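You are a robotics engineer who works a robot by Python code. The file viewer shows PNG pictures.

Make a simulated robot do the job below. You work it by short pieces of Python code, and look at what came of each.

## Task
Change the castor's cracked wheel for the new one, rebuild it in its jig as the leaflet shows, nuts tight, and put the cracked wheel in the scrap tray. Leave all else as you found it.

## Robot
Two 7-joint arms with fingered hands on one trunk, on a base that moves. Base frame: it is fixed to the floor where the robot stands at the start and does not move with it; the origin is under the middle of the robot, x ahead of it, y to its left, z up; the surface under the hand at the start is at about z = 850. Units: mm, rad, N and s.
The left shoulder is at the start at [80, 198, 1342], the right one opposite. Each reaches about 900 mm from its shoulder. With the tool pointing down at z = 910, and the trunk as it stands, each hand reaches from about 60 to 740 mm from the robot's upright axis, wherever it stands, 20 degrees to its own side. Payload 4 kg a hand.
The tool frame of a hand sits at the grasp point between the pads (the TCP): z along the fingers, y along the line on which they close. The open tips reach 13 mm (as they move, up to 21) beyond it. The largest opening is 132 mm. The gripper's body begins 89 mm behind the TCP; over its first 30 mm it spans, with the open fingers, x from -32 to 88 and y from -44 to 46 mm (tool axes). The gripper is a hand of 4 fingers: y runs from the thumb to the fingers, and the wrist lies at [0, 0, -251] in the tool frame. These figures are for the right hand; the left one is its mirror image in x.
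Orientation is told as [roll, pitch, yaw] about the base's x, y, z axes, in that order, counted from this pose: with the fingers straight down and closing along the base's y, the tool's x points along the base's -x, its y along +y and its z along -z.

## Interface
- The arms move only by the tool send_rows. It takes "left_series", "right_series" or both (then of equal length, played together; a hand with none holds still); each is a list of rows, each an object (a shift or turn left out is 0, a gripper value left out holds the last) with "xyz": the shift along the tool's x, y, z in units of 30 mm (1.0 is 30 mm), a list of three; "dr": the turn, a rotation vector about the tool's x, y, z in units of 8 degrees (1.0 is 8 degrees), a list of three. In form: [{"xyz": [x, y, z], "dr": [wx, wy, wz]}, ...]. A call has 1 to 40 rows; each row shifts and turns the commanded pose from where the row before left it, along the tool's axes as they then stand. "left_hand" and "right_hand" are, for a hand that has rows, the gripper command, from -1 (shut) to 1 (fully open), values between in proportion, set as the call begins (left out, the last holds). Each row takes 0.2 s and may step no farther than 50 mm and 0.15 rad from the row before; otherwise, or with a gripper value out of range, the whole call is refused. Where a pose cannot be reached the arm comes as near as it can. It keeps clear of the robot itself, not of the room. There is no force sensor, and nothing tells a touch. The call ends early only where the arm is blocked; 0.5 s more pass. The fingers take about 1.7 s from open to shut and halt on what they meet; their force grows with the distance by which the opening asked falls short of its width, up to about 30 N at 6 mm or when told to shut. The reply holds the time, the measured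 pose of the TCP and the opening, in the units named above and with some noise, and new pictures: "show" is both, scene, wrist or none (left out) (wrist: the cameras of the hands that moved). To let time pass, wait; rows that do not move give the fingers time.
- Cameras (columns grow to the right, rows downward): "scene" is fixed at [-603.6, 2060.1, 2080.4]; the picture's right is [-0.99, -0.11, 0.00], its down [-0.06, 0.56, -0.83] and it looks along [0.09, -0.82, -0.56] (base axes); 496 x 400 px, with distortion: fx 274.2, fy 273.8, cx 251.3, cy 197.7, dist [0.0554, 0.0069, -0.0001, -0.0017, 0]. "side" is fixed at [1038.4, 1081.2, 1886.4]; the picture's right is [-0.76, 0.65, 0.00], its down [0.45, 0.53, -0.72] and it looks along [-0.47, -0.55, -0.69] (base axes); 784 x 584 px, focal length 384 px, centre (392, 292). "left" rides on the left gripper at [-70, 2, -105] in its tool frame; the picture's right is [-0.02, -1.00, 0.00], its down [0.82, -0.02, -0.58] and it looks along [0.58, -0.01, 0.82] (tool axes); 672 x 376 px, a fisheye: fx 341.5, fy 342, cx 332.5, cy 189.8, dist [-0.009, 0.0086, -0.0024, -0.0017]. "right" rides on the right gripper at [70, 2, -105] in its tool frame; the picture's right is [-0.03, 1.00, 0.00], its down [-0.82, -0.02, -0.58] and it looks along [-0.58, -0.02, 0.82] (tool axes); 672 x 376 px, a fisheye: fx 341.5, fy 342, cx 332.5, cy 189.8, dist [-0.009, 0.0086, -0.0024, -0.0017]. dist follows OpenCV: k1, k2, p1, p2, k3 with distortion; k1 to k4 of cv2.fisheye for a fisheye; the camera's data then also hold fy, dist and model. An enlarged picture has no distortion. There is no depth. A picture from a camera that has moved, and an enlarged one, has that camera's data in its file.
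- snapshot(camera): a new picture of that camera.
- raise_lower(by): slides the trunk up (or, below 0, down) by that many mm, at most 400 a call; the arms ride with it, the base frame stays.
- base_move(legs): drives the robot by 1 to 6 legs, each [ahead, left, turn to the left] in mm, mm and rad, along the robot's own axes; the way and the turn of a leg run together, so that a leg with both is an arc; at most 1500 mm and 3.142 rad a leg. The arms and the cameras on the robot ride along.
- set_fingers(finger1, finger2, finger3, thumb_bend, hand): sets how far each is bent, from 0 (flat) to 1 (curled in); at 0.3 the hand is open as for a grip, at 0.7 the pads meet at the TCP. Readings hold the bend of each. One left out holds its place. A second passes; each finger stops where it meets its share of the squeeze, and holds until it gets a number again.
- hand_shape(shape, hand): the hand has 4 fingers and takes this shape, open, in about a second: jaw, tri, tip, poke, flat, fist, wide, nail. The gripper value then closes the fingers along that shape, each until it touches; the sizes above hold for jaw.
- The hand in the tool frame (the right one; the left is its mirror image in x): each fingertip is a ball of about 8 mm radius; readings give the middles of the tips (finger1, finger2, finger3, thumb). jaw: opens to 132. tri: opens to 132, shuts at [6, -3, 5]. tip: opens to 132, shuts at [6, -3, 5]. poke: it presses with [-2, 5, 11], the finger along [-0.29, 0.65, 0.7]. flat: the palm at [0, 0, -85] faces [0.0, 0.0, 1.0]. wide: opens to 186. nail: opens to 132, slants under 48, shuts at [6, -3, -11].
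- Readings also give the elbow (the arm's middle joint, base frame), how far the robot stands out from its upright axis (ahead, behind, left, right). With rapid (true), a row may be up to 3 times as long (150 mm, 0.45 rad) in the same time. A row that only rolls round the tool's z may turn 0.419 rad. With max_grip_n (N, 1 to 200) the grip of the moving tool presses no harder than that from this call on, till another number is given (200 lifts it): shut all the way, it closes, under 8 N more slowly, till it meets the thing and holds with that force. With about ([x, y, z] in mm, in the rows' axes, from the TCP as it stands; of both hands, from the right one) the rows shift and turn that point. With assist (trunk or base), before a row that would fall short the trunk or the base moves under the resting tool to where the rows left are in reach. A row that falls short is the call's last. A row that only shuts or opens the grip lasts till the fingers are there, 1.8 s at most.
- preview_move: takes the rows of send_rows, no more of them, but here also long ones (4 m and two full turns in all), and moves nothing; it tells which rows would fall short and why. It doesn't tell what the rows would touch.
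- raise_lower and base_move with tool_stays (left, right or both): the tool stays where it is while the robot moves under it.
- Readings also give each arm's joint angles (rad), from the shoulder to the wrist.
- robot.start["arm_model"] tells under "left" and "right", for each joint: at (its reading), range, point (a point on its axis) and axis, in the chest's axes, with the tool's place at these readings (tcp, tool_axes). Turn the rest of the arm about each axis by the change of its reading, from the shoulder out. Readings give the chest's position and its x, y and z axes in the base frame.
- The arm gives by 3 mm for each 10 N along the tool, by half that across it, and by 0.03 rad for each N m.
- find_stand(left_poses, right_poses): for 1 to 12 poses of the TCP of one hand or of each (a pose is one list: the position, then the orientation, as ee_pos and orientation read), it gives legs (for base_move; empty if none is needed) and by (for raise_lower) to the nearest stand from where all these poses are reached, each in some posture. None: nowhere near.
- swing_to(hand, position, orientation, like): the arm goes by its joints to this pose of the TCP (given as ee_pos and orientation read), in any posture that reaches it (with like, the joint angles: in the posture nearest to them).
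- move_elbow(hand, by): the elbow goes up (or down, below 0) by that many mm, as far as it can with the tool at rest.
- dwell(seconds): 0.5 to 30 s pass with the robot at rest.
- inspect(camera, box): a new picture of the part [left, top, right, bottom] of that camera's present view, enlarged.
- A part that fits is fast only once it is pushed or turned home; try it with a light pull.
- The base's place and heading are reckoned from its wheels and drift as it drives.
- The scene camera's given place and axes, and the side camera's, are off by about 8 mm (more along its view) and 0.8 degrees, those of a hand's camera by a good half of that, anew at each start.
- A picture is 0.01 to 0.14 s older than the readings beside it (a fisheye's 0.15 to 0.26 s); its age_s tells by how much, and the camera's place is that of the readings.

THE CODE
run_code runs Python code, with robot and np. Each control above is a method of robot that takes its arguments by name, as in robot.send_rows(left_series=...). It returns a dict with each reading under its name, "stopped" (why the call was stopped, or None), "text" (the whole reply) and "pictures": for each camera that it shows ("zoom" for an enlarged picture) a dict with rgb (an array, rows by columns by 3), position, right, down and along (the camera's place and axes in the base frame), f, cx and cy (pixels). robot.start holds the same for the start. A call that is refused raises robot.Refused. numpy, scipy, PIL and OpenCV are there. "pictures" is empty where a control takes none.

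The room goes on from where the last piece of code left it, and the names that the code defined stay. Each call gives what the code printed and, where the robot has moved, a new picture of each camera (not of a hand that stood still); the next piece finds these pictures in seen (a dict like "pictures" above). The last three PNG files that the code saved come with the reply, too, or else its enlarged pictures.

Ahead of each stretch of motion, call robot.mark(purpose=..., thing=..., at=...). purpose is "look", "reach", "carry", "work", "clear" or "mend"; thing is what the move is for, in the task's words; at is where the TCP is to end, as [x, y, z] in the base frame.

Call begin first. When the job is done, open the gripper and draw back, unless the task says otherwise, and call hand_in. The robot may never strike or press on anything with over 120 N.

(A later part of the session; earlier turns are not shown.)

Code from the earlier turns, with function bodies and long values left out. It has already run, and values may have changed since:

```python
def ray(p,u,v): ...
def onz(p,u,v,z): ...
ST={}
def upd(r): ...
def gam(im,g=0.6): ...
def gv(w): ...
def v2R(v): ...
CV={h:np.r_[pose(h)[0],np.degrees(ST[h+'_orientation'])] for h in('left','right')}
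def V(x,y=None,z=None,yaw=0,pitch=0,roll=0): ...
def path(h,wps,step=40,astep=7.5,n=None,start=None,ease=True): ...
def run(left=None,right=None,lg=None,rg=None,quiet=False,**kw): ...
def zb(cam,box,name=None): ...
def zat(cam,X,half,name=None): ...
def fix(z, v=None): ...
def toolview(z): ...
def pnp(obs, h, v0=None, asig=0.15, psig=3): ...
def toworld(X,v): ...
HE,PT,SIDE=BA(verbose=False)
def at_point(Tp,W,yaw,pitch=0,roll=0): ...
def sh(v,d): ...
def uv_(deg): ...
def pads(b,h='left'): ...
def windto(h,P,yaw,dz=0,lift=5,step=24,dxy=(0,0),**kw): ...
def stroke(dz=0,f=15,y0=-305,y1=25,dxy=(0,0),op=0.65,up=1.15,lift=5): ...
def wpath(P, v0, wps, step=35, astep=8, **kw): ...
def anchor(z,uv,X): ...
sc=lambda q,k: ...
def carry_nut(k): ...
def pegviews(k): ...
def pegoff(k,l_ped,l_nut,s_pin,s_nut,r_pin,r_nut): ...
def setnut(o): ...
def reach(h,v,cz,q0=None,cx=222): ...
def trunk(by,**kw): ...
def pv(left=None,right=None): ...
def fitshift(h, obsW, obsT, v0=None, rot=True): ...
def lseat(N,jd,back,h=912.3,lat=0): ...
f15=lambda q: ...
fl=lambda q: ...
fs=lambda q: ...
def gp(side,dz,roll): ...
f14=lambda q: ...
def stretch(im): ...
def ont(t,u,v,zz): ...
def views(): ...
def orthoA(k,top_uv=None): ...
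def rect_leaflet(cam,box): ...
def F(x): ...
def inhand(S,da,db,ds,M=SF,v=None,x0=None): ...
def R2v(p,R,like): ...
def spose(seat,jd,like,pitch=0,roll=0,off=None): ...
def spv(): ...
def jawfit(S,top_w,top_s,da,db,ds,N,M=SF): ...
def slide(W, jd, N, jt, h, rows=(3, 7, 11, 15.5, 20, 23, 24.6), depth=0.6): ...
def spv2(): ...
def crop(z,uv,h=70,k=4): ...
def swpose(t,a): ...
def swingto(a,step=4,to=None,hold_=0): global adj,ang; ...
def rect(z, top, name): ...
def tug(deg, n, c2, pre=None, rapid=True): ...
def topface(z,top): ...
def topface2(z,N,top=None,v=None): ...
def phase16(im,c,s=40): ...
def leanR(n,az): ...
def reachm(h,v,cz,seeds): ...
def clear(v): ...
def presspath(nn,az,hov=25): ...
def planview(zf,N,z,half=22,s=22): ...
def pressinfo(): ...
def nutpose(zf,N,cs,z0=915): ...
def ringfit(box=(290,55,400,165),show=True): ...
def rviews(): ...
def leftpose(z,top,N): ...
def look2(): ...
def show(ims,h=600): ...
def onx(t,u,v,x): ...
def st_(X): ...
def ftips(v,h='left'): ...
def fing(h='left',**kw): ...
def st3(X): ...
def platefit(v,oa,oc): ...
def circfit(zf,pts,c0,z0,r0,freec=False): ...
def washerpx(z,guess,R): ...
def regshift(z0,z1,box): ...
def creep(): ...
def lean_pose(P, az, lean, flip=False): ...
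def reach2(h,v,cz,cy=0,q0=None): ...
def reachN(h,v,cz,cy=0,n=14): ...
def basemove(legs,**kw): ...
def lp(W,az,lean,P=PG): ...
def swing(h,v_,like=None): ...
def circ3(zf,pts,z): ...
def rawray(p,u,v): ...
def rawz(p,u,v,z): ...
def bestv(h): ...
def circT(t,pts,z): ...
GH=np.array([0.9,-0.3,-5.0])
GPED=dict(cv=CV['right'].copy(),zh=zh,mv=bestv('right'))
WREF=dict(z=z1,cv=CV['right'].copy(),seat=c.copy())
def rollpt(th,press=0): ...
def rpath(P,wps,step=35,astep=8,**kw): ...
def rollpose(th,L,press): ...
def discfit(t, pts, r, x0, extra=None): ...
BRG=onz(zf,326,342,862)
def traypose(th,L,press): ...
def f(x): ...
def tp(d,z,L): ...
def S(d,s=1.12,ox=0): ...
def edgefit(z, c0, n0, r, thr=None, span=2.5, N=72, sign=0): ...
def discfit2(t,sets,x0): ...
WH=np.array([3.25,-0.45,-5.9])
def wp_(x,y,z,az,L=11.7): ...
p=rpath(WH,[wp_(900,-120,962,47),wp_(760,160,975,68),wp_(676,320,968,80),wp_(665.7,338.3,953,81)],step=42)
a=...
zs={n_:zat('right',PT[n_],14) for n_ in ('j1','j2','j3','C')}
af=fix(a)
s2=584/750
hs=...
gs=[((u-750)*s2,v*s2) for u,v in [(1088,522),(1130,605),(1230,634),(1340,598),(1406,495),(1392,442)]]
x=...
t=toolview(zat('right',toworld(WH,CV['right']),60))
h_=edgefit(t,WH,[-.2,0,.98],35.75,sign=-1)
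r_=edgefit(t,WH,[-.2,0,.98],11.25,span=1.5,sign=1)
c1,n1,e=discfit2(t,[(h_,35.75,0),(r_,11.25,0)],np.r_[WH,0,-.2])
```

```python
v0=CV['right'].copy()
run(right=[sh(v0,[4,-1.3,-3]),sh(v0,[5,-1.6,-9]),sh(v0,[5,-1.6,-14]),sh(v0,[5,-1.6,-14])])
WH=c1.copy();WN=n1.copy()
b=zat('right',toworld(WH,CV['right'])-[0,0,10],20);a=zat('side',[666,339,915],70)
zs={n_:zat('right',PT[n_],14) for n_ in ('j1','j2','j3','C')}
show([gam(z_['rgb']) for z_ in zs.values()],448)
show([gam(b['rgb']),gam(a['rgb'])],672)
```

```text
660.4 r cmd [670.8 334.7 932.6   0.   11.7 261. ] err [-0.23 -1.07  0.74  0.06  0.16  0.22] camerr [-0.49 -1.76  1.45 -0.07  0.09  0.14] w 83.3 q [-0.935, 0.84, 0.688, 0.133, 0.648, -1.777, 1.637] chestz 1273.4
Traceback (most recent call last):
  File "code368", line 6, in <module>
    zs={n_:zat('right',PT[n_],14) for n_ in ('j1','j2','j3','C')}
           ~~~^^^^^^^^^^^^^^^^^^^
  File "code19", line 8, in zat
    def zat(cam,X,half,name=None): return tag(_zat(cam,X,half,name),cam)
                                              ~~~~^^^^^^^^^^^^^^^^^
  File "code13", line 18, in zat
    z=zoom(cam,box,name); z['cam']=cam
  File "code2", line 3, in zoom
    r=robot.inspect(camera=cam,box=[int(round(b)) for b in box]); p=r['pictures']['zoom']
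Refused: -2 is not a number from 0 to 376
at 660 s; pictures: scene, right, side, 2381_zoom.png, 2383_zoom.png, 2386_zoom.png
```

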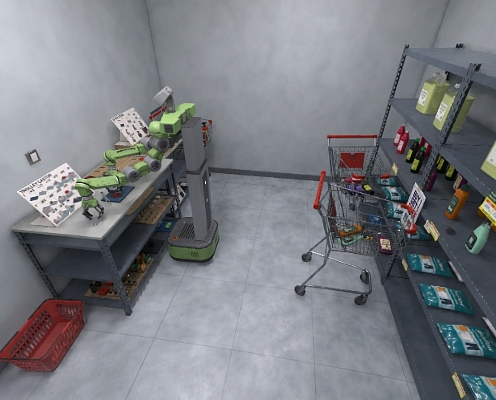

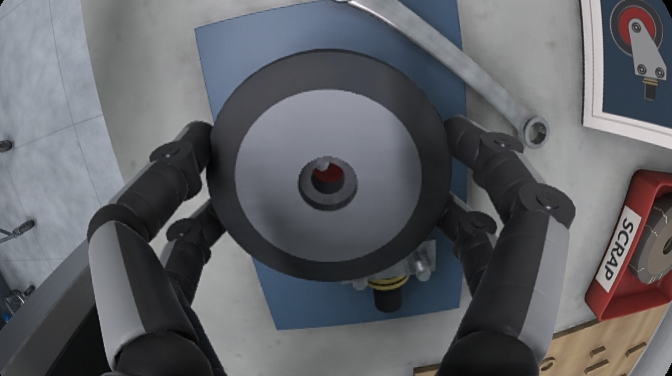

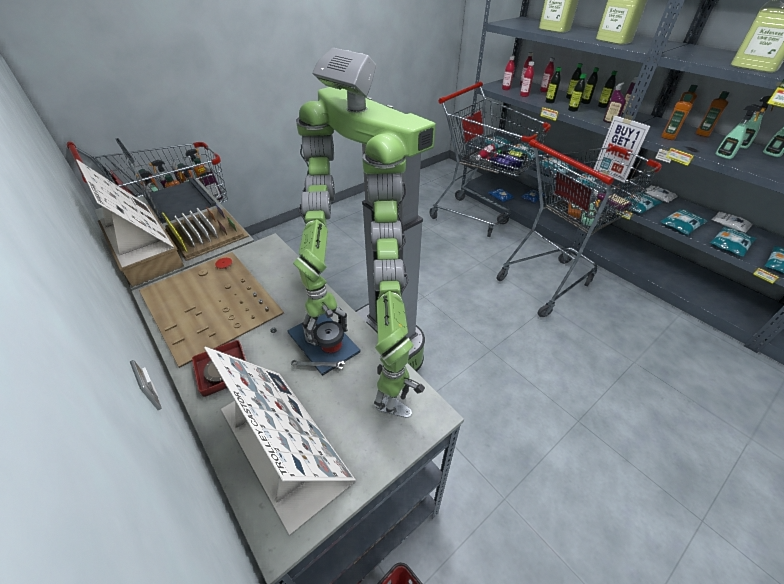

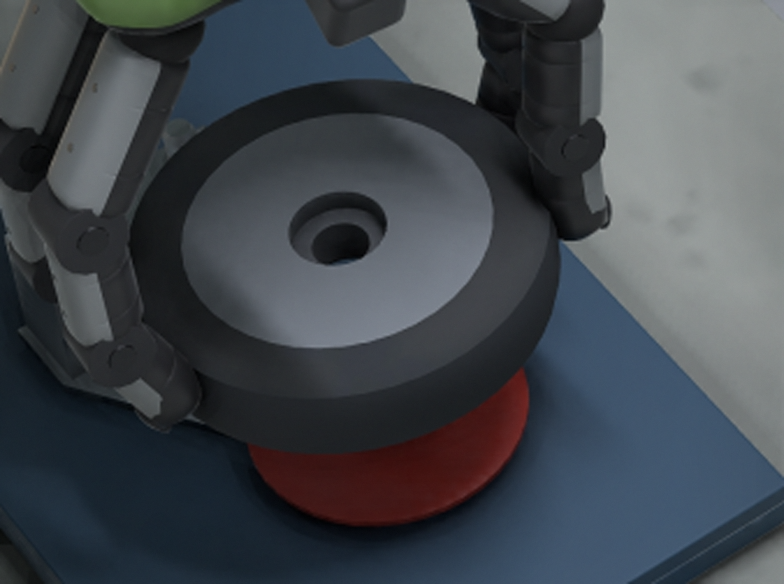

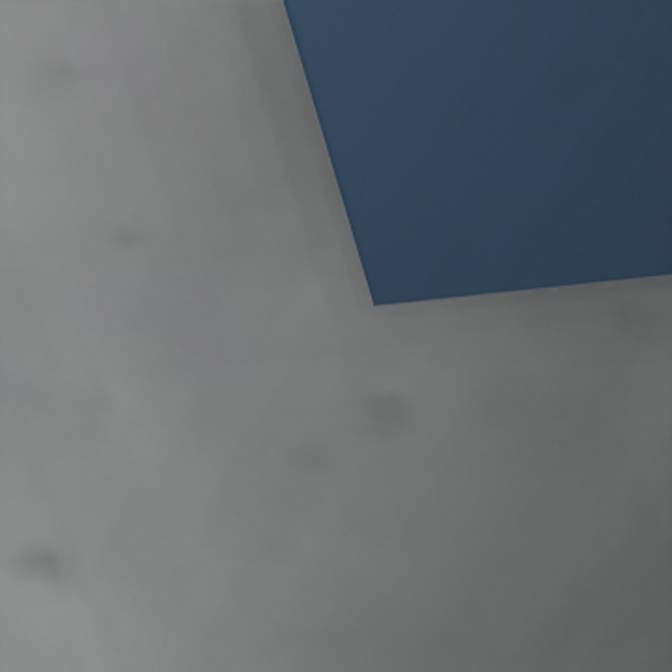

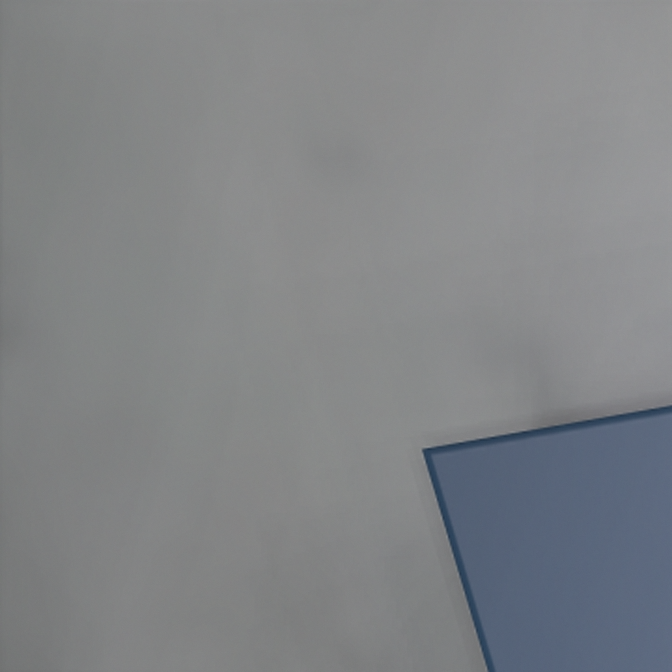

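```python
b=zb('right',[298,145,358,205])
show([stretch(gam(b['rgb']))],672)
```

```text
at 660 s; pictures: d098.png
```

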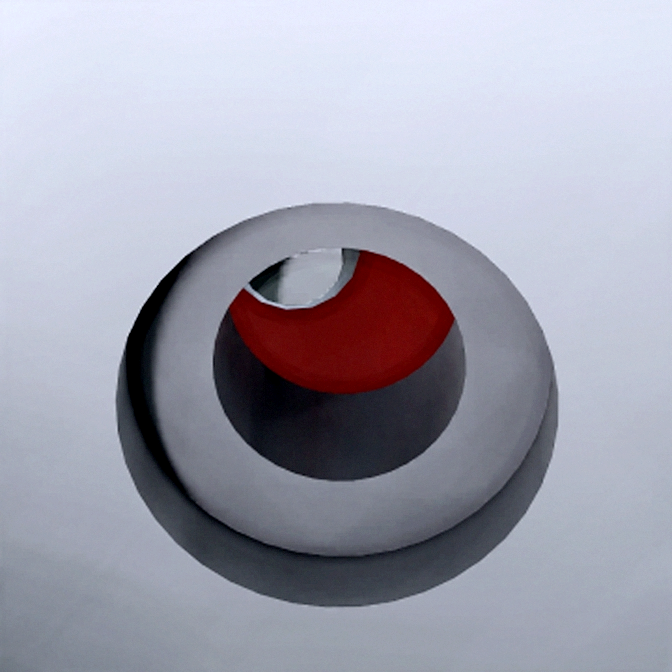

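```python
t=toolview(b)
def onpl(t,u,v,c,n):
    d=ray(t,u,v);return t['position']+d*((c-t['position'])@n)/(d@n)
def circpl(t,pts,c,n):
    P=np.array([onpl(t,*q,c,n) for q in pts]);e1=np.cross([0,1.,0],n);e1/=np.linalg.norm(e1);e2=np.cross(n,e1);Q=np.c_[(P-c)@e1,(P-c)@e2]
    s=np.linalg.lstsq(np.c_[2*Q,np.ones(len(Q))],(Q**2).sum(1),rcond=None)[0];return c+s[0]*e1+s[1]*e2,np.sqrt(s[2]+s[:2]@s[:2])
print('rec',circpl(t,[(117,410),(558,410),(338,203),(338,606)],WH,WN),WH)
print('bore top',circpl(t,[(213,365),(466,365),(338,248),(338,481)],WH+7*WN,WN),WH+7*WN)
lo=circpl(t,[(230,315),(270,370),(342,394),(415,370),(455,320)],WH+19*WN,WN);print('bore low',lo,WH+19*WN)
bo=circpl(t,[(250,288),(275,304),(300,306),(325,295),(341,272),(343,252)],WH+21*WN,WN);print('bolt',bo)
d=v2R(CV['right'])@(bo[0]-lo[0]-2*WN);print(d)
v0=sh(CV['right'],[d[0],d[1],0])
run(right=[sh(v0,[0,0,-.5]),sh(v0,[0,0,-3]),sh(v0,[0,0,-12]),sh(v0,[0,0,-22]),sh(v0,[0,0,-26]),sh(v0,[0,0,-26])])
b=zb('right',[293,150,363,220]);a=zat('side',[666,339,905],50)
show([stretch(gam(b['rgb'])),gam(a['rgb'])],672)
```

```text
rec (array([ 3.47 , -0.452, -5.812]), np.float64(11.275644745594963)) [ 3.53 -0.52 -5.8 ]
bore top (array([ 1.688, -0.463,  0.974]), np.float64(6.801372441815574)) [ 2.204 -0.503  1.073]
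bore low (array([-0.499, -0.448, 12.773]), np.float64(6.875959962267702)) [-0.069 -0.474 12.856]
bolt (array([ 0.146, -3.503, 14.942]), np.float64(3.093455704888927))
[-2.859  1.509  0.007]
662.1 r cmd [668.  336.2 906.6   0.   11.7 261. ] err [-1.47 -0.08  2.34 -0.06  0.22  0.11] camerr [-1.68 -1.52  1.93 -0.08  0.11  0.21] w 83.2 q [-0.942, 0.817, 0.597, 0.248, 0.648, -1.778, 1.644] chestz 1270.7
at 662 s; pictures: scene, right, side, d099.png
```

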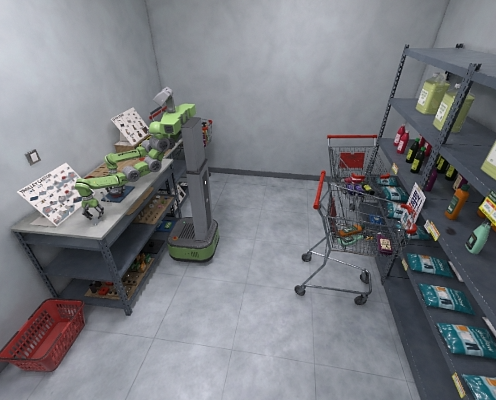

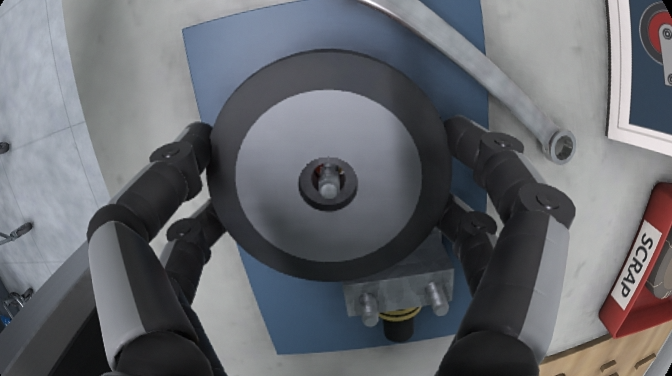

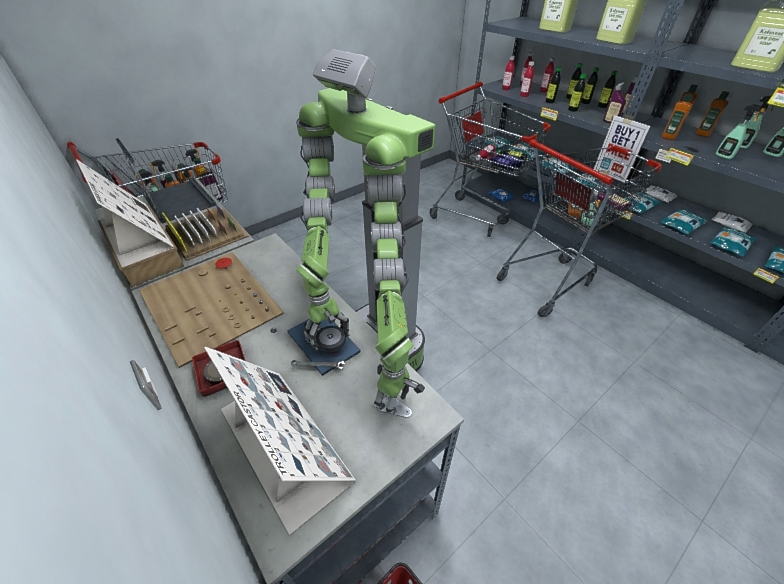

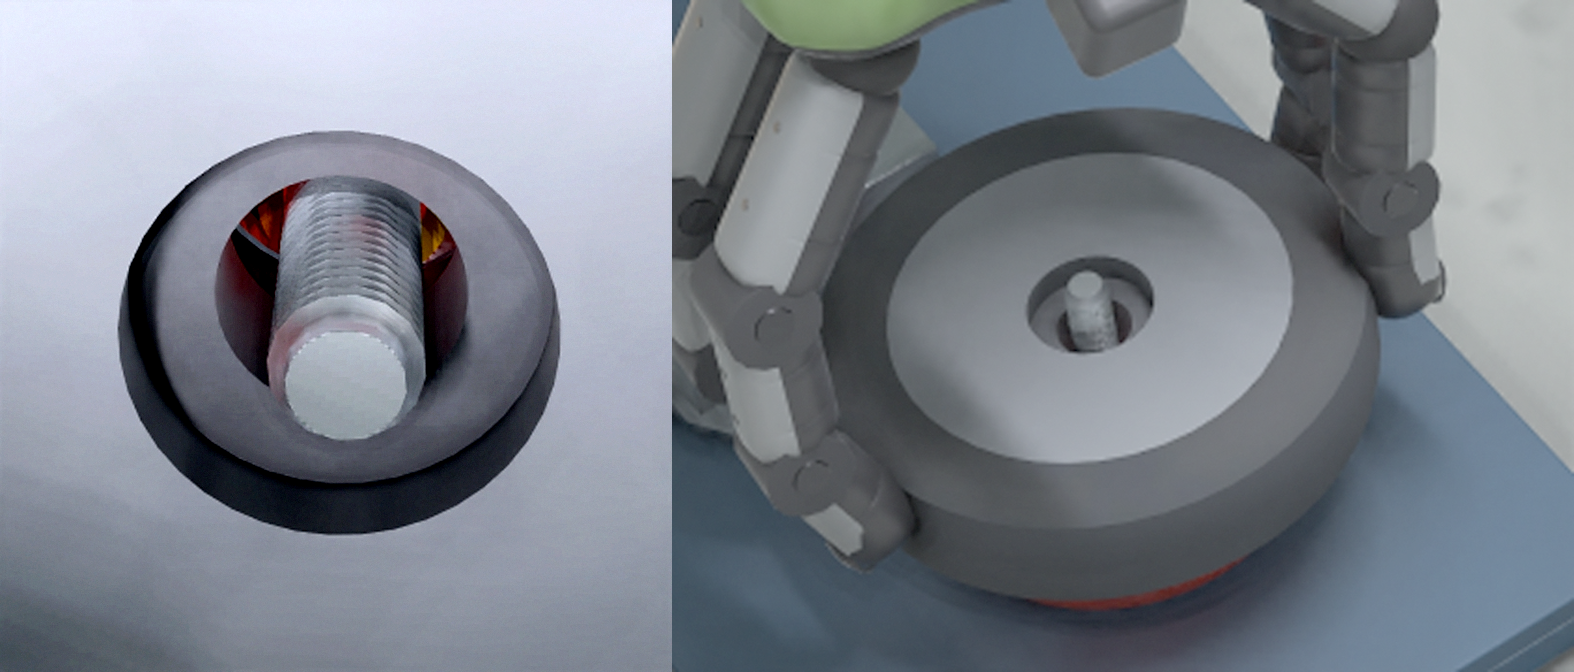

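```python
t=toolview(b)
cr,_=circpl(t,[(119,333),(560,333),(339,131),(339,534)],WH,WN)
for hh in (3,4,5,6):
    bo=circpl(t,[(285,384),(407,384),(346,330),(346,439)],WH-hh*WN,WN);print(hh,(bo[0]+hh*WN-cr).round(2),round(bo[1],2))
af=fix(a);s2=584/672
hs=[((u-672)*s2,v*s2) for u,v in [(887,326),(1293,290),(1120,153),(1065,463),(960,197),(1240,190),(1225,410),(935,420)]]
for zz in (914,915,916): print(zz,circ3(af,hs,zz))
print(onz(af,(1085-672)*s2,283*s2,920.1))
```

```text
3 [-1.14  0.35 -0.22] 3.05
4 [-0.68  0.37 -0.13] 3.02
5 [-0.22  0.4  -0.04] 2.99
6 [0.24 0.43 0.04] 2.97
914 (array([665.51, 338.42]), np.float64(35.86))
915 (array([665.89, 339.19]), np.float64(35.82))
916 (array([666.28, 339.95]), np.float64(35.79))
[665.801 338.559 920.1  ]
at 662 s; pictures: none, as the robot has not moved
```

```python
v0=sh(CV['right'],v2R(CV['right'])@np.array([-.1,.3,0])*[1,1,0])
run(right=[sh(v0,[0,0,-d_]) for d_ in (3,5.5,8,10,12,14,16,17,17)])
b=zb('right',[293,150,363,250]);a=zat('side',[666,339,900],50)
def wheelz(a,z0=899.5,c=(666.2,339.2)):
    af=fix(a);h_=edgefit(af,[c[0],c[1],z0],[0,0,1.],35.8,sign=-1,span=4)
    return [(zz,circ3(af,h_,zz)[0]) for zz in (z0-1,z0,z0+1)]
print(wheelz(a),ST['right_fingertips'])
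show([stretch(gam(b['rgb'])),gam(a['rgb'])],672)
```

```text
664.4 r cmd [668.3 336.  889.6   0.   11.7 261. ] err [-2.26  0.27  3.04  0.    0.05  0.16] camerr [-1.22  0.21  3.22 -0.06  0.    0.13] w 83.4 q [-0.942, 0.822, 0.553, 0.253, 0.627, -1.735, 1.621] chestz 1270.7
[(898.5, array([665.68, 338.85])), (899.5, array([666.06, 339.6 ])), (900.5, array([666.44, 340.35]))] [[17.6, 51.9, 4.8], [-18.3, 49.9, 5.2], [-17.8, -50.2, 5.0], [18.9, -51.7, 4.9]]
at 664 s; pictures: scene, right, side, d100.png
```

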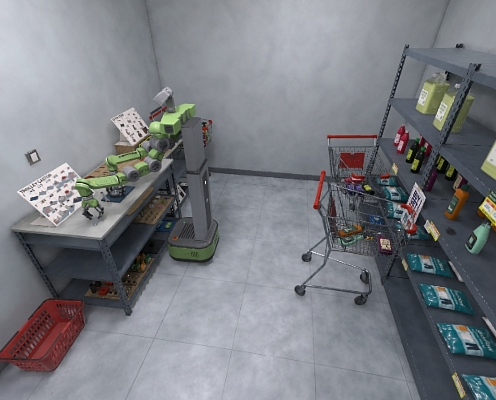

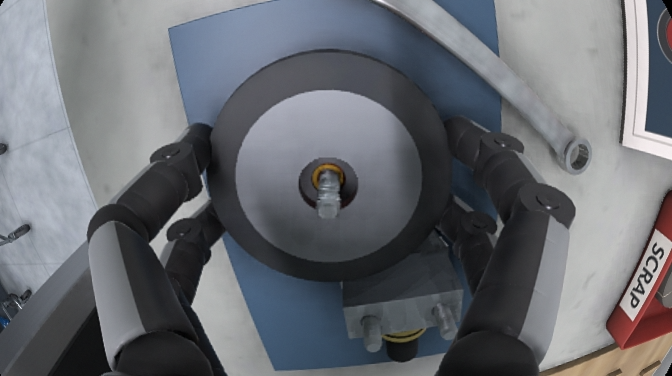

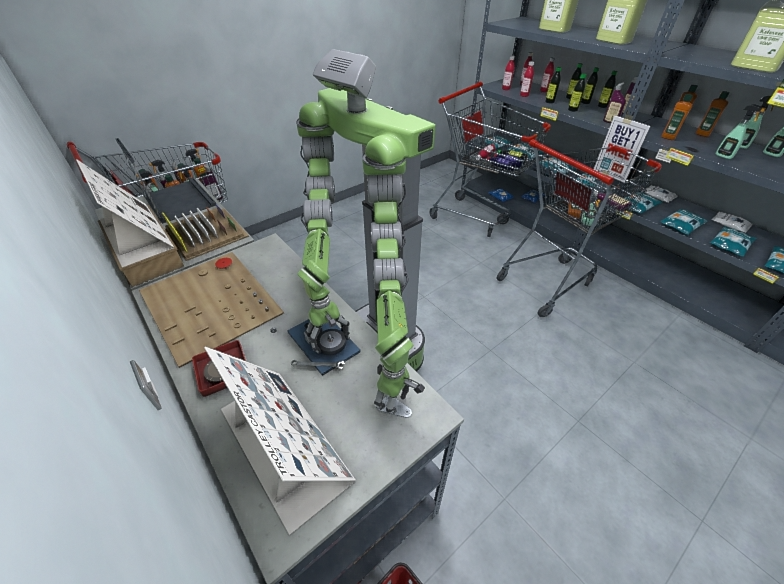

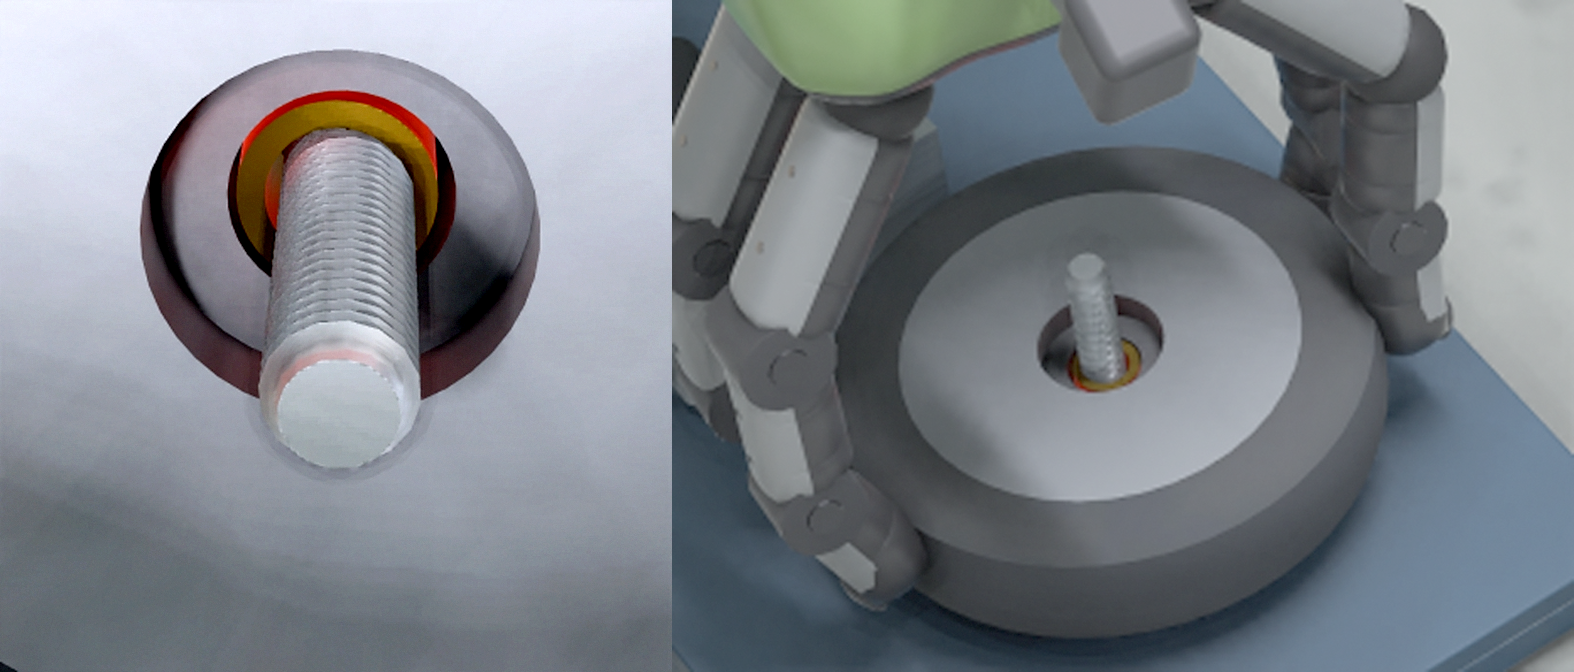

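```python
v0=CV['right'].copy()
robot.mark(purpose='work',thing='new wheel',at=[float(x) for x in sh(v0,[0,0,-2.5])[:3]])
run(right=[sh(v0,[0,0,-1.5]),sh(v0,[0,0,-3]),sh(v0,[0,0,-3]),sh(v0,[0,0,-.5])])
print(wheelz(zat('side',[666,339,900],50)))
robot.mark(purpose='clear',thing='new wheel',at=[690.,250.,985.])
run(right=[CV['right']],rg=gv(112))
a=zat('side',[666,339,900],50);print(wheelz(a),ST['right_fingertips'])
c=zat('side',BRG,30)
print(GPED,GH)
show([gam(a['rgb']),gam(c['rgb'])],584)
```

```text
665.7 r cmd [668.3 336.  889.1   0.   11.7 261. ] err [-2.36  0.27  3.54  0.06 -0.07  0.28] camerr [-1.19  0.25  3.65 -0.08 -0.03  0.12] w 83.3 q [-0.942, 0.826, 0.552, 0.25, 0.627, -1.733, 1.621] chestz 1270.7
[(898.5, array([665.79, 338.98])), (899.5, array([666.16, 339.73])), (900.5, array([666.54, 340.48]))]
667.2 r cmd [668.3 336.  889.1   0.   11.7 261. ] err [-1.46 -0.63  1.14 -0.11  0.1   0.16] camerr [-1.39 -1.39  2.46  0.08  0.08  0.21] w 112.7 q [-0.942, 0.822, 0.55, 0.251, 0.625, -1.73, 1.62] chestz 1270.7
[(898.5, array([665.66, 339.05])), (899.5, array([666.04, 339.8 ])), (900.5, array([666.41, 340.55]))] [[18.1, 64.9, 4.8], [-18.5, 64.1, 5.1], [-18.5, -64.3, 5.7], [19.2, -64.6, 5.6]]
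{'cv': array([ 758.312, -318.385,  862.592,    0.   ,    0.   ,  262.   ]), 'zh': {'position': array([ 770.8, -251.3,  971.2]), 'right': array([ 0.987, -0.164, -0.002]), 'down': array([-0.133, -0.806,  0.576]), 'along': array([-0.096, -0.568, -0.817]), 'f': 2506.8, 'cx': 354.9, 'cy': 334.2, 'age_s': 0.227, 'rgb': array([[[162,  65,  63],
        [163,  66,  63],
        [163,  65,  63],
        ...,
        [144,  50,  46],
        [141,  48,  43],
        [142,  49,  43]],

       [[161,  65,  62],
        [162,  65,  62],
        [163,  65,  62],
        ...,
        [142,  48,  44],
        [142,  49,  44],
        [141,  49,  43]],

       [[162,  65,  61],
        [162,  64,  61],
        [163,  64,  61],
        ...,
        [140,  47,  42],
        [142,  49,  44],
        [141,  48,  44]],

       ...,

       [[ 85,  28,  26],
        [ 88,  31,  28],
        [ 88,  30,  27],
        ...,
        [111,  35,  30],
        [113,  37,  31],
        [113,  36,  29]],

       [[ 88,  32,  29],
        [ 86,  29,  26],
        [ 88,  30,  27],
        ...,
        [111,  36,  31],
        [112,  36,  31],
        [113,  36,  31]],

       [[ 88,  33,  28],
        [ 89,  32,  28],
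        [ 89,  31,  27],
        ...,
        [109,  34,  30],
        [111,  35,  31],
        [112,  36,  31]]], shape=(672, 672, 3), dtype=uint8), 'cam': 'right', 'cv': array([ 758.312, -318.385,  862.592,    0.   ,    0.   ,  262.   ]), 'mv': array([ 758.6  , -319.2  ,  865.7  ,   -0.057,    0.   ,  261.967]), 'camv': array([ 758.924, -320.096,  866.057,   -0.111,    0.121,  262.014])}, 'mv': array([ 758.762, -319.648,  865.878,   -0.084,    0.06 ,  261.99 ])} [ 0.9 -0.3 -5. ]
at 667 s; pictures: scene, right, side, d101.png
```

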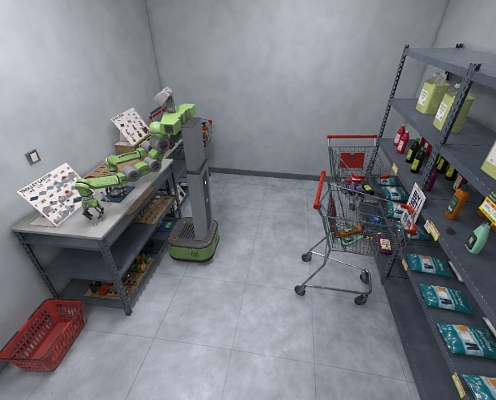

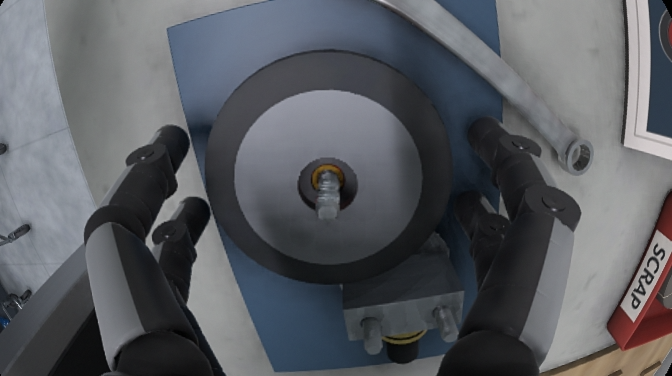

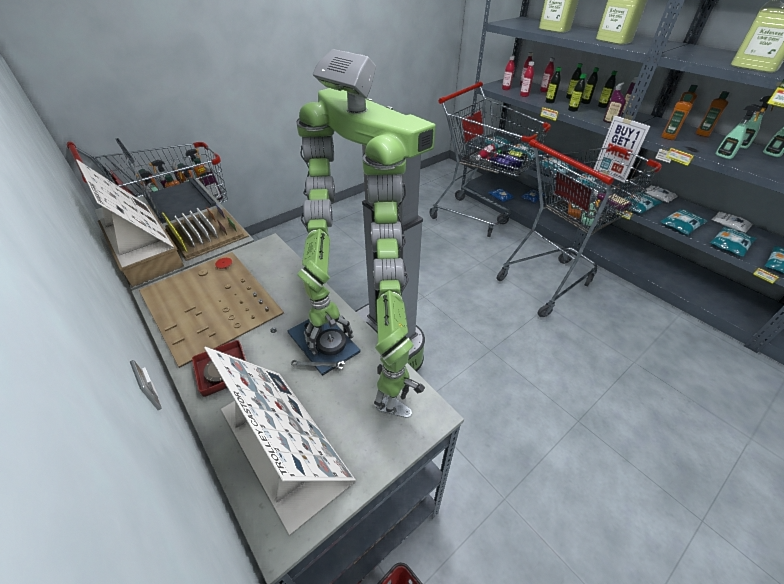

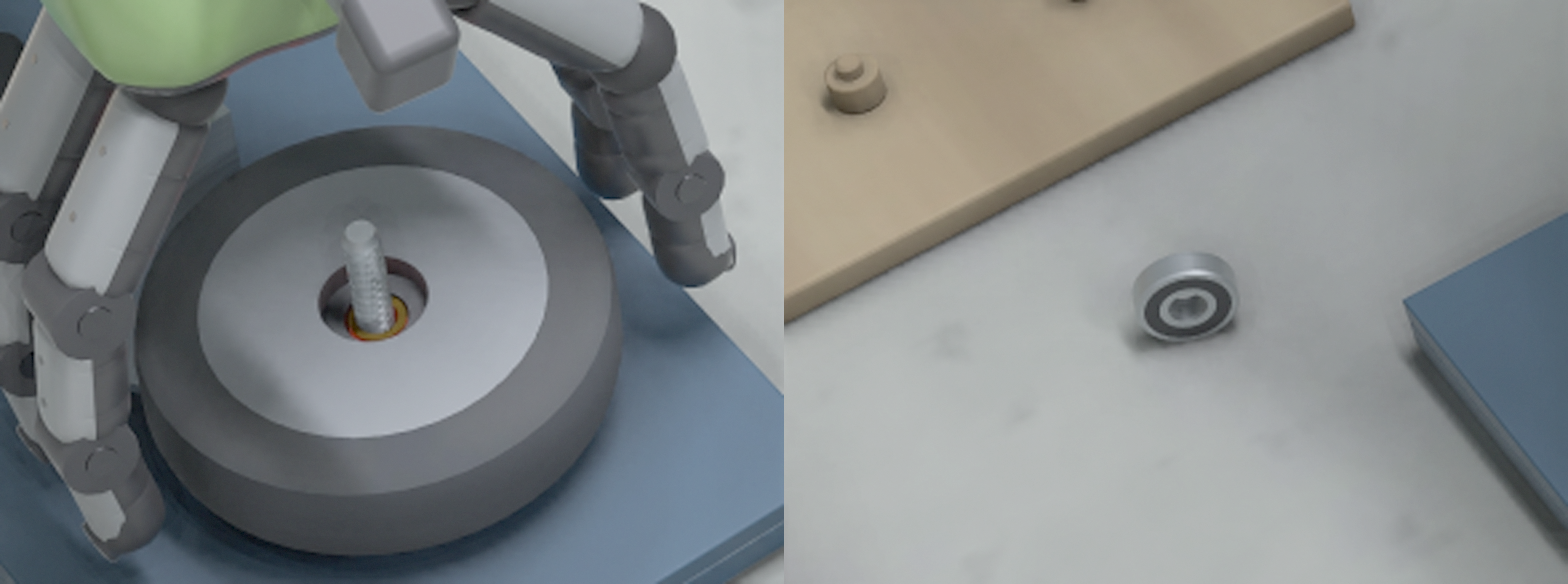

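```python
robot.mark(purpose='reach',thing='upper bearing',at=[788.,146.,905.])
upd(robot.hand_shape(shape='nail',hand='left'));print(ST['left_fingertips'])
v0=CV['right'].copy()
pr=path('right',[sh(v0,[0,-3,45]),V(685,250,975,261,10),V(740,-120,960,262,6),V(757,-322,915,262,3)],step=44)
v1=CV['left'].copy()
pl=path('left',[sh(v1,[4,-10,45]),V(715,450,965,-243),V(775,215,950,-226),V(789,147,905,-220)],n=len(pr))
print(len(pr),min(np.linalg.norm(a_[:3]-b_[:3]) for a_,b_ in zip(pl,pr)))
if pv(left=pl,right=pr):
    run(left=pl+[pl[-1]],right=pr+[pr[-1]],lg=gv(40))
    print(ST['left_fingertips'],ST['left_grip_width'])
    b=zat('left',BRG,50);a=zat('side',np.array(BRG)+[0,0,15],50)
    show([gam(b['rgb']),gam(a['rgb'])],672)
```

```text
[[-17.9, 72.9, 7.3], [17.7, 72.1, 6.2], [18.2, -73.0, 6.3], [-19.2, -72.8, 5.6]]
18 300.2337703877387
every row is in reach
673.1 l cmd [ 789.  147.  905.    0.    0. -220.] err [ 2.4  -0.3   1.4   0.06 -0.23  0.09] camerr [ 3.63  0.01  0.6   0.09 -0.33  0.12] w 37.7 q [-0.087, 0.079, 1.377, 0.347, 0.817, -2.267, -1.356] chestz 1275.1
673.1 r cmd [ 757. -322.  915.    0.    3.  262.] err [ 1.6   3.7  -1.3  -0.17  0.38  0.54] camerr [ 1.53  2.9  -1.15 -0.24  0.39  0.46] w 112.7 q [0.274, 0.003, 1.33, 0.564, 1.011, -2.454, 0.822] chestz 1275.1
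[[-18.0, 28.6, -11.4], [18.5, 27.6, -10.9], [17.8, -27.7, -10.7], [-19.5, -27.1, -10.1]] 37.7
at 673 s; pictures: scene, right, left, side, d102.png
```

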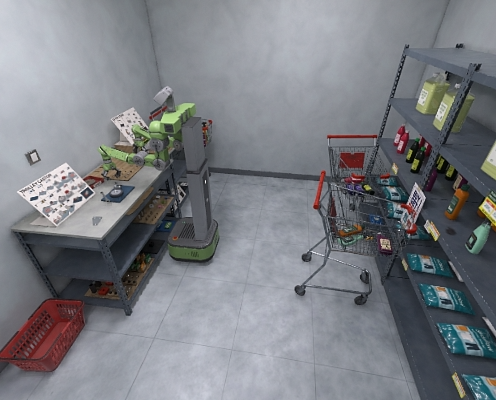

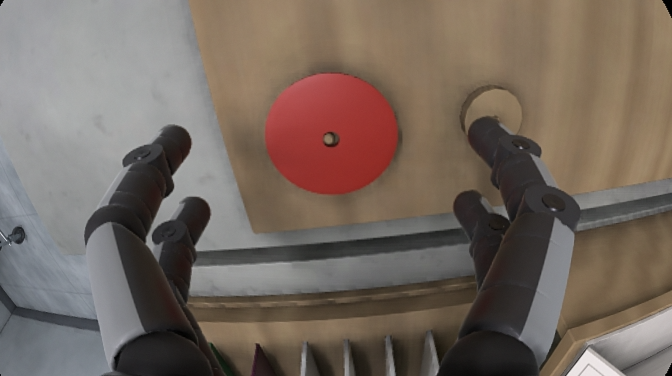

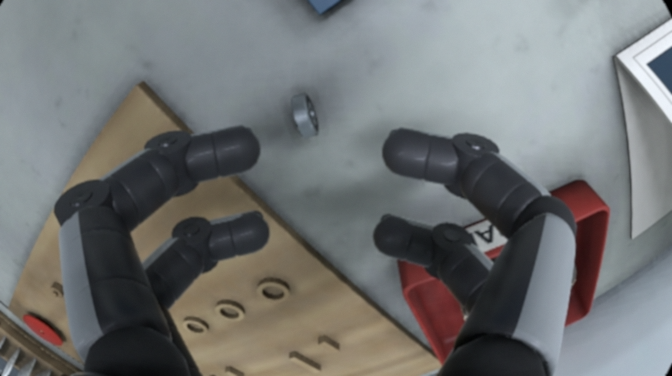

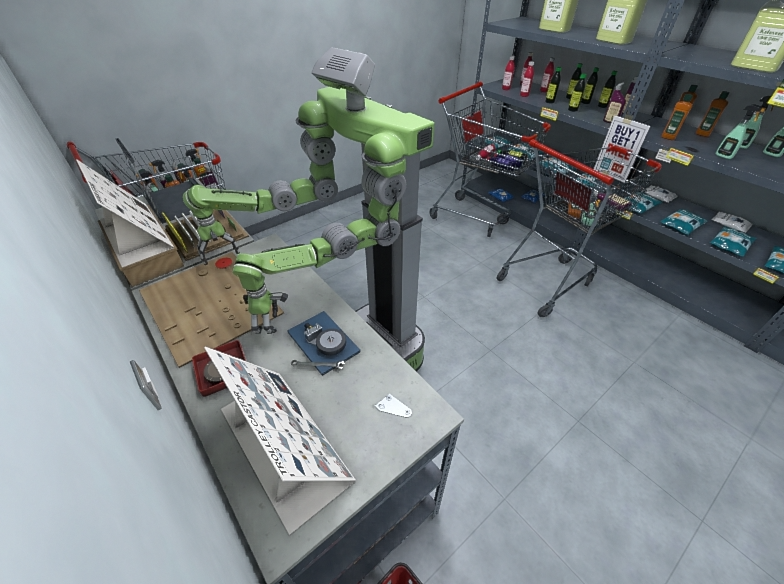

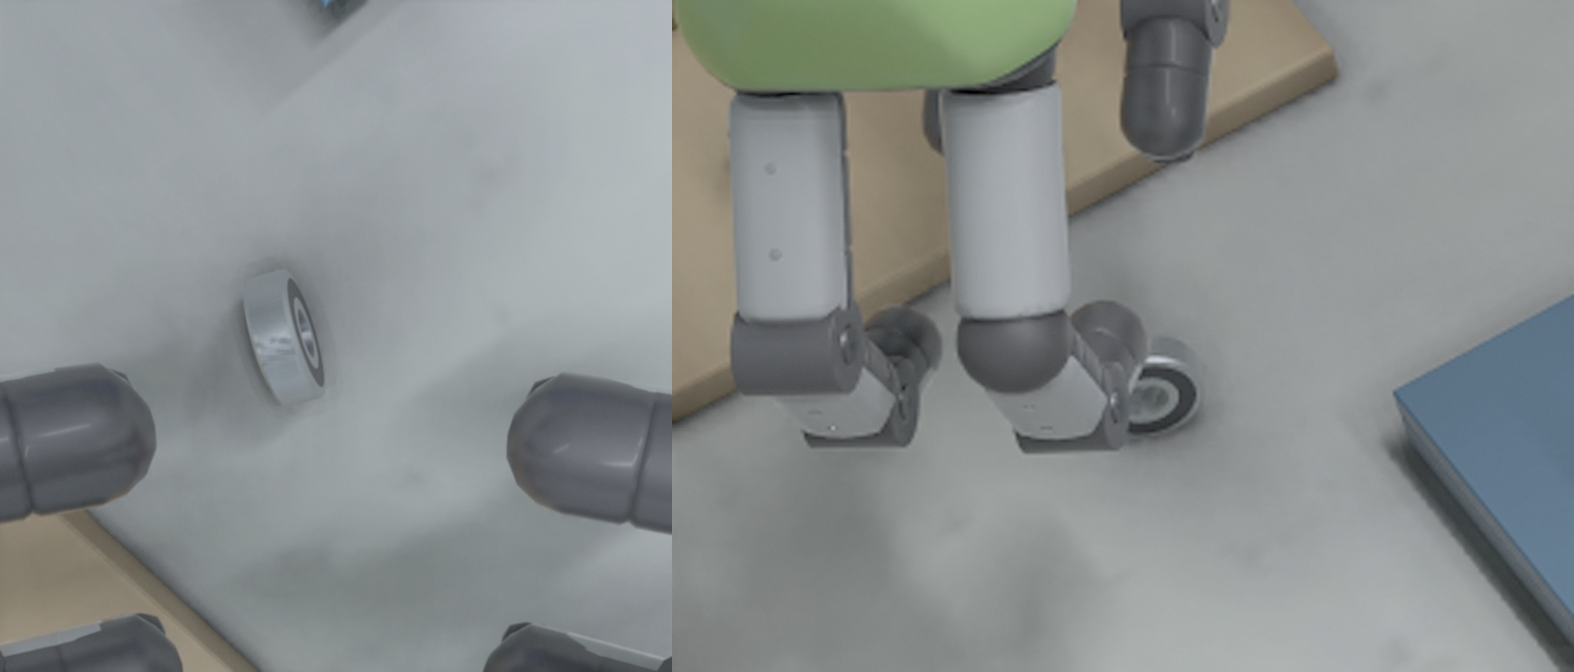

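```python
zs={n_:zat('left',PT[n_],22) for n_ in ('br1','br3')}
zs['j4']=zb('left',[290,0,350,60]);zs['b']=zb('left',[275,85,335,145])
show([gam(z_['rgb']) for z_ in zs.values()],448)
```

```text
at 673 s; pictures: d103.png
```

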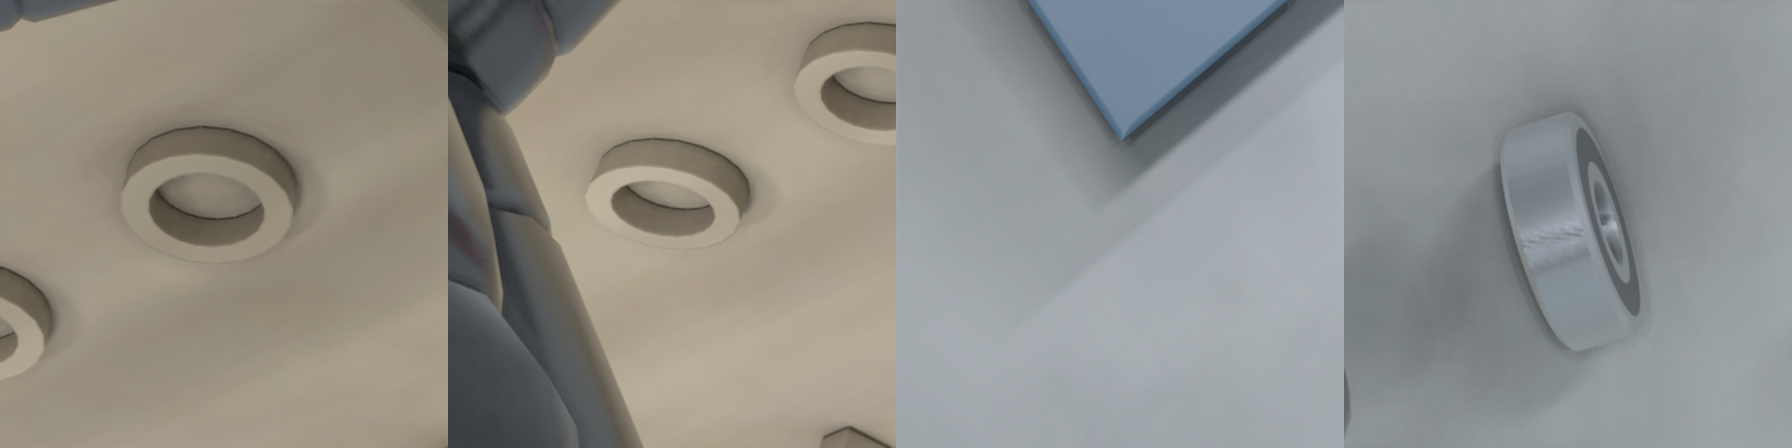

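```python
x=pnp([(zs['br1'],S({'br1':(207,209)},1.5)),(zs['br3'],S({'br3':(662,208),'br2':(877,95)},1.5,448)),(zs['j4'],S({(745.,181.,865.9):(1123,135)},1.5,896))],'left',psig=6,asig=0.2)
for v_ in (x,sh(CV['left'],[0,0,1])):
    bf=fix(zs['b'],v_)
    e1=onz(bf,(1537-1344)*1.5,119*1.5,862);e2=onz(bf,(1606-1344)*1.5,343*1.5,862);print(((e1+e2)/2).round(1),np.linalg.norm(e1-e2).round(1),np.degrees(np.arctan2(*(e1-e2)[1::-1])).round(1))
```

```text
pnp [ 790.51  146.77  906.93   -0.28   -0.53 -219.59] d [ 1.51 -0.23  1.93 -0.28 -0.53  0.41] res 0.285
[779.1 144.3 862. ] 23.6 155.8
[777.5 144.5 862. ] 23.5 155.3
at 673 s; pictures: none, as the robot has not moved
```

```python
BS=np.array([777.6,144.5,0]);nb=uv_(65.5);PN=np.array([-18.3,0,-11.])
def bp(d,z,yaw=-204.5): return at_point(PN,BS+nb*d+[0,0,z],yaw)
p=path('left',[bp(11.5,888),bp(12.5,869.7)],step=16,astep=6)+[bp(16,869.7),bp(20,869.7),bp(24,869.7),bp(27,870),bp(25,873),bp(17,876),bp(15,876),bp(15,876)]
if pv(left=p):
    robot.mark(purpose='mend',thing='upper bearing',at=[float(x) for x in bp(27,870)[:3]])
    run(left=p)
    b=zat('left',BS+nb*14+[0,0,857],40);a=zat('side',BS+nb*14+[0,0,860],40)
    show([gam(b['rgb']),gam(a['rgb'])],672)
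```

```text
every row is in reach
676.1 l cmd [ 800.5  150.6  865.     0.     0.  -204.5] err [ 1.63  0.54  1.3  -0.06 -0.29  0.57] camerr [ 2.34  0.52  0.83 -0.16 -0.39  0.48] w 37.7 q [-0.079, 0.126, 1.265, 0.319, 0.724, -2.119, -1.18] chestz 1275.1
at 676 s; pictures: scene, left, side, d104.png
```

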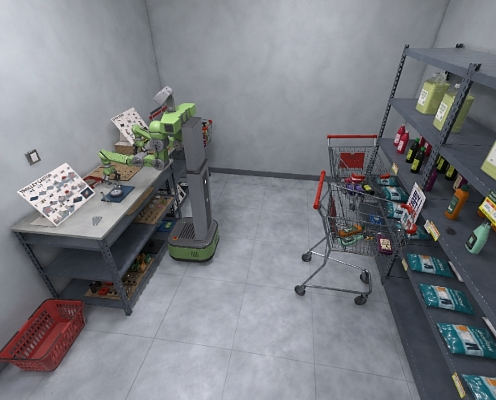

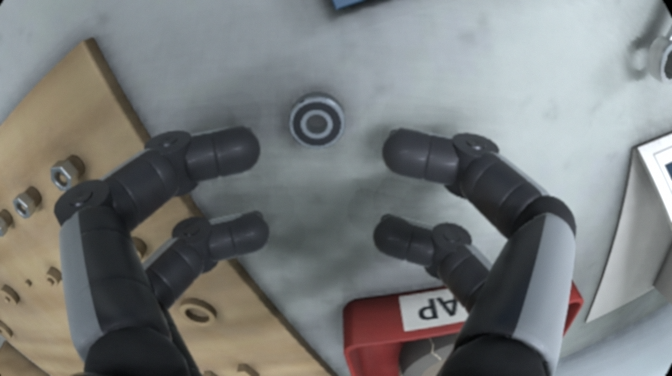

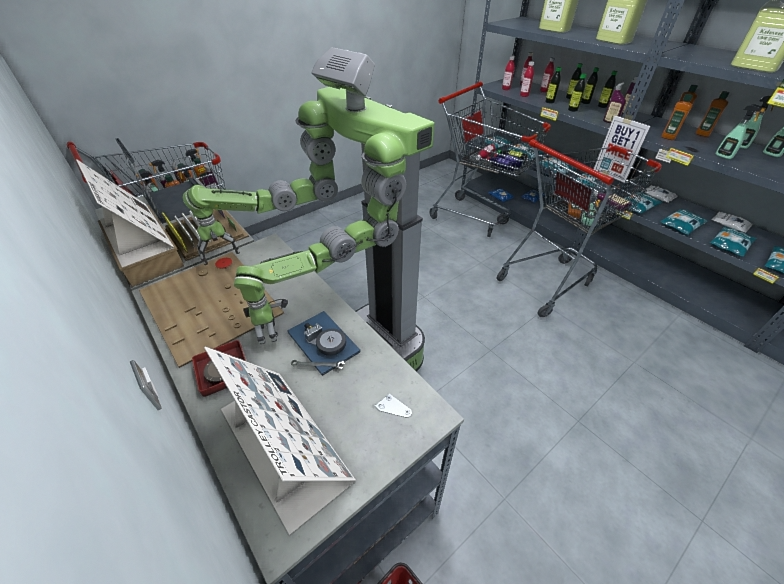

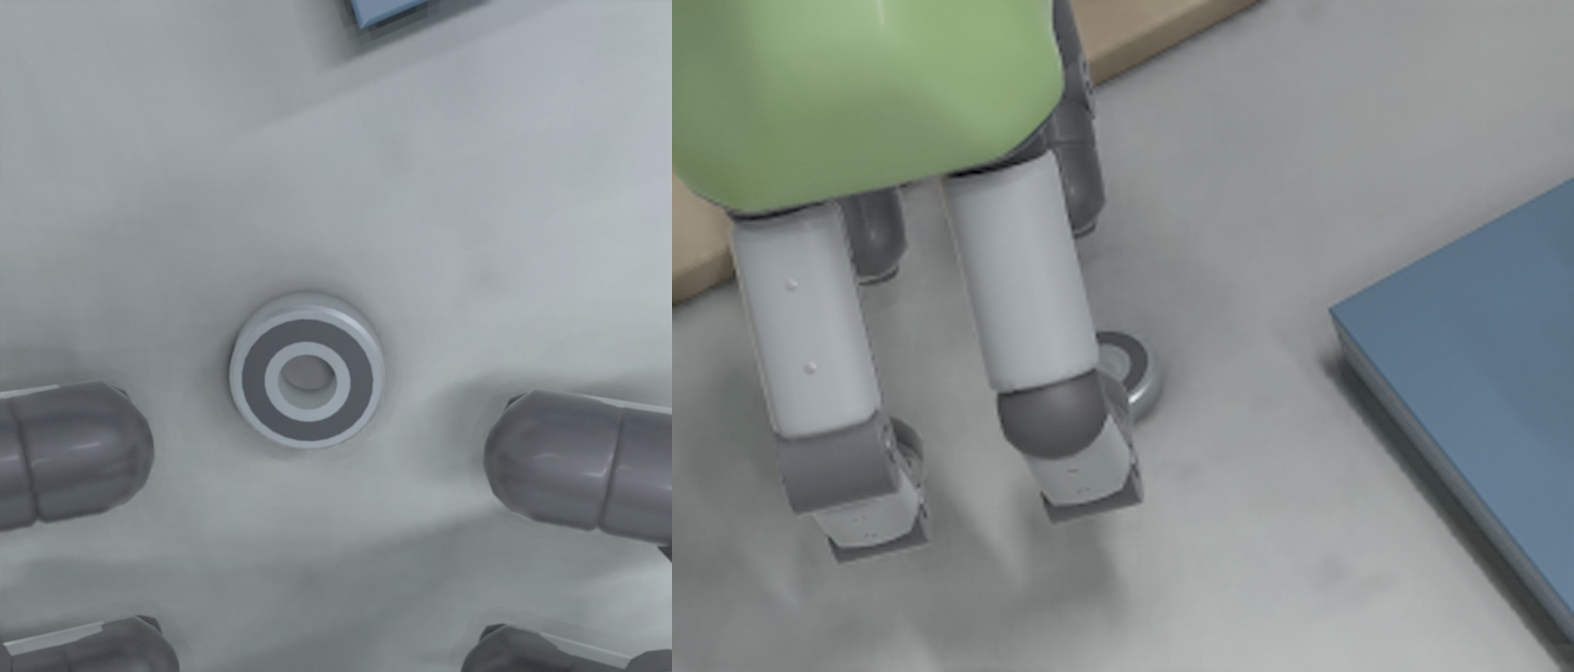

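```python
bf=fix(b,CV['left'])
for zz in (855,856.5,858): print(zz,circ3(bf,[(241,380),(373,380),(307,319),(307,440)],zz),circ3(bf,[(264,381),(350,381),(307,342),(307,421)],zz))
c_,_=circ3(bf,[(241,380),(373,380),(307,319),(307,440)],856.5)
BF=np.r_[c_,0]
def bq(z): return at_point(PN,BF+[0,0,z],-204.5)
robot.mark(purpose='reach',thing='upper bearing',at=[float(x) for x in bq(857)[:3]])
run(left=[bq(868),bq(862),bq(858.5),bq(856.5),bq(856.5)],lg=gv(35))
print(ST['left_fingertips'])
b=zat('left',BF+[0,0,857],35);a=zat('side',BF+[0,0,860],40)
show([gam(b['rgb']),gam(a['rgb'])],672)
```

```text
855 (array([782.67, 156.12]), np.float64(9.12)) (array([782.75, 156.08]), np.float64(5.96))
856.5 (array([782.07, 156.46]), np.float64(9.0)) (array([782.15, 156.42]), np.float64(5.88))
858 (array([781.47, 156.8 ]), np.float64(8.89)) (array([781.55, 156.77]), np.float64(5.8))
677.3 l cmd [ 798.7  148.9  845.5    0.     0.  -204.5] err [ 1.28  1.63  2.3  -0.06 -0.29  0.46] camerr [ 2.72  1.33  1.49 -0.17 -0.43  0.44] w 33.7 q [-0.082, 0.119, 1.223, 0.335, 0.696, -2.07, -1.206] chestz 1275.1
[[-18.3, 25.1, -11.3], [18.0, 25.4, -10.2], [17.9, -24.8, -10.5], [-19.2, -25.6, -11.5]]
at 677 s; pictures: scene, left, side, d105.png
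```

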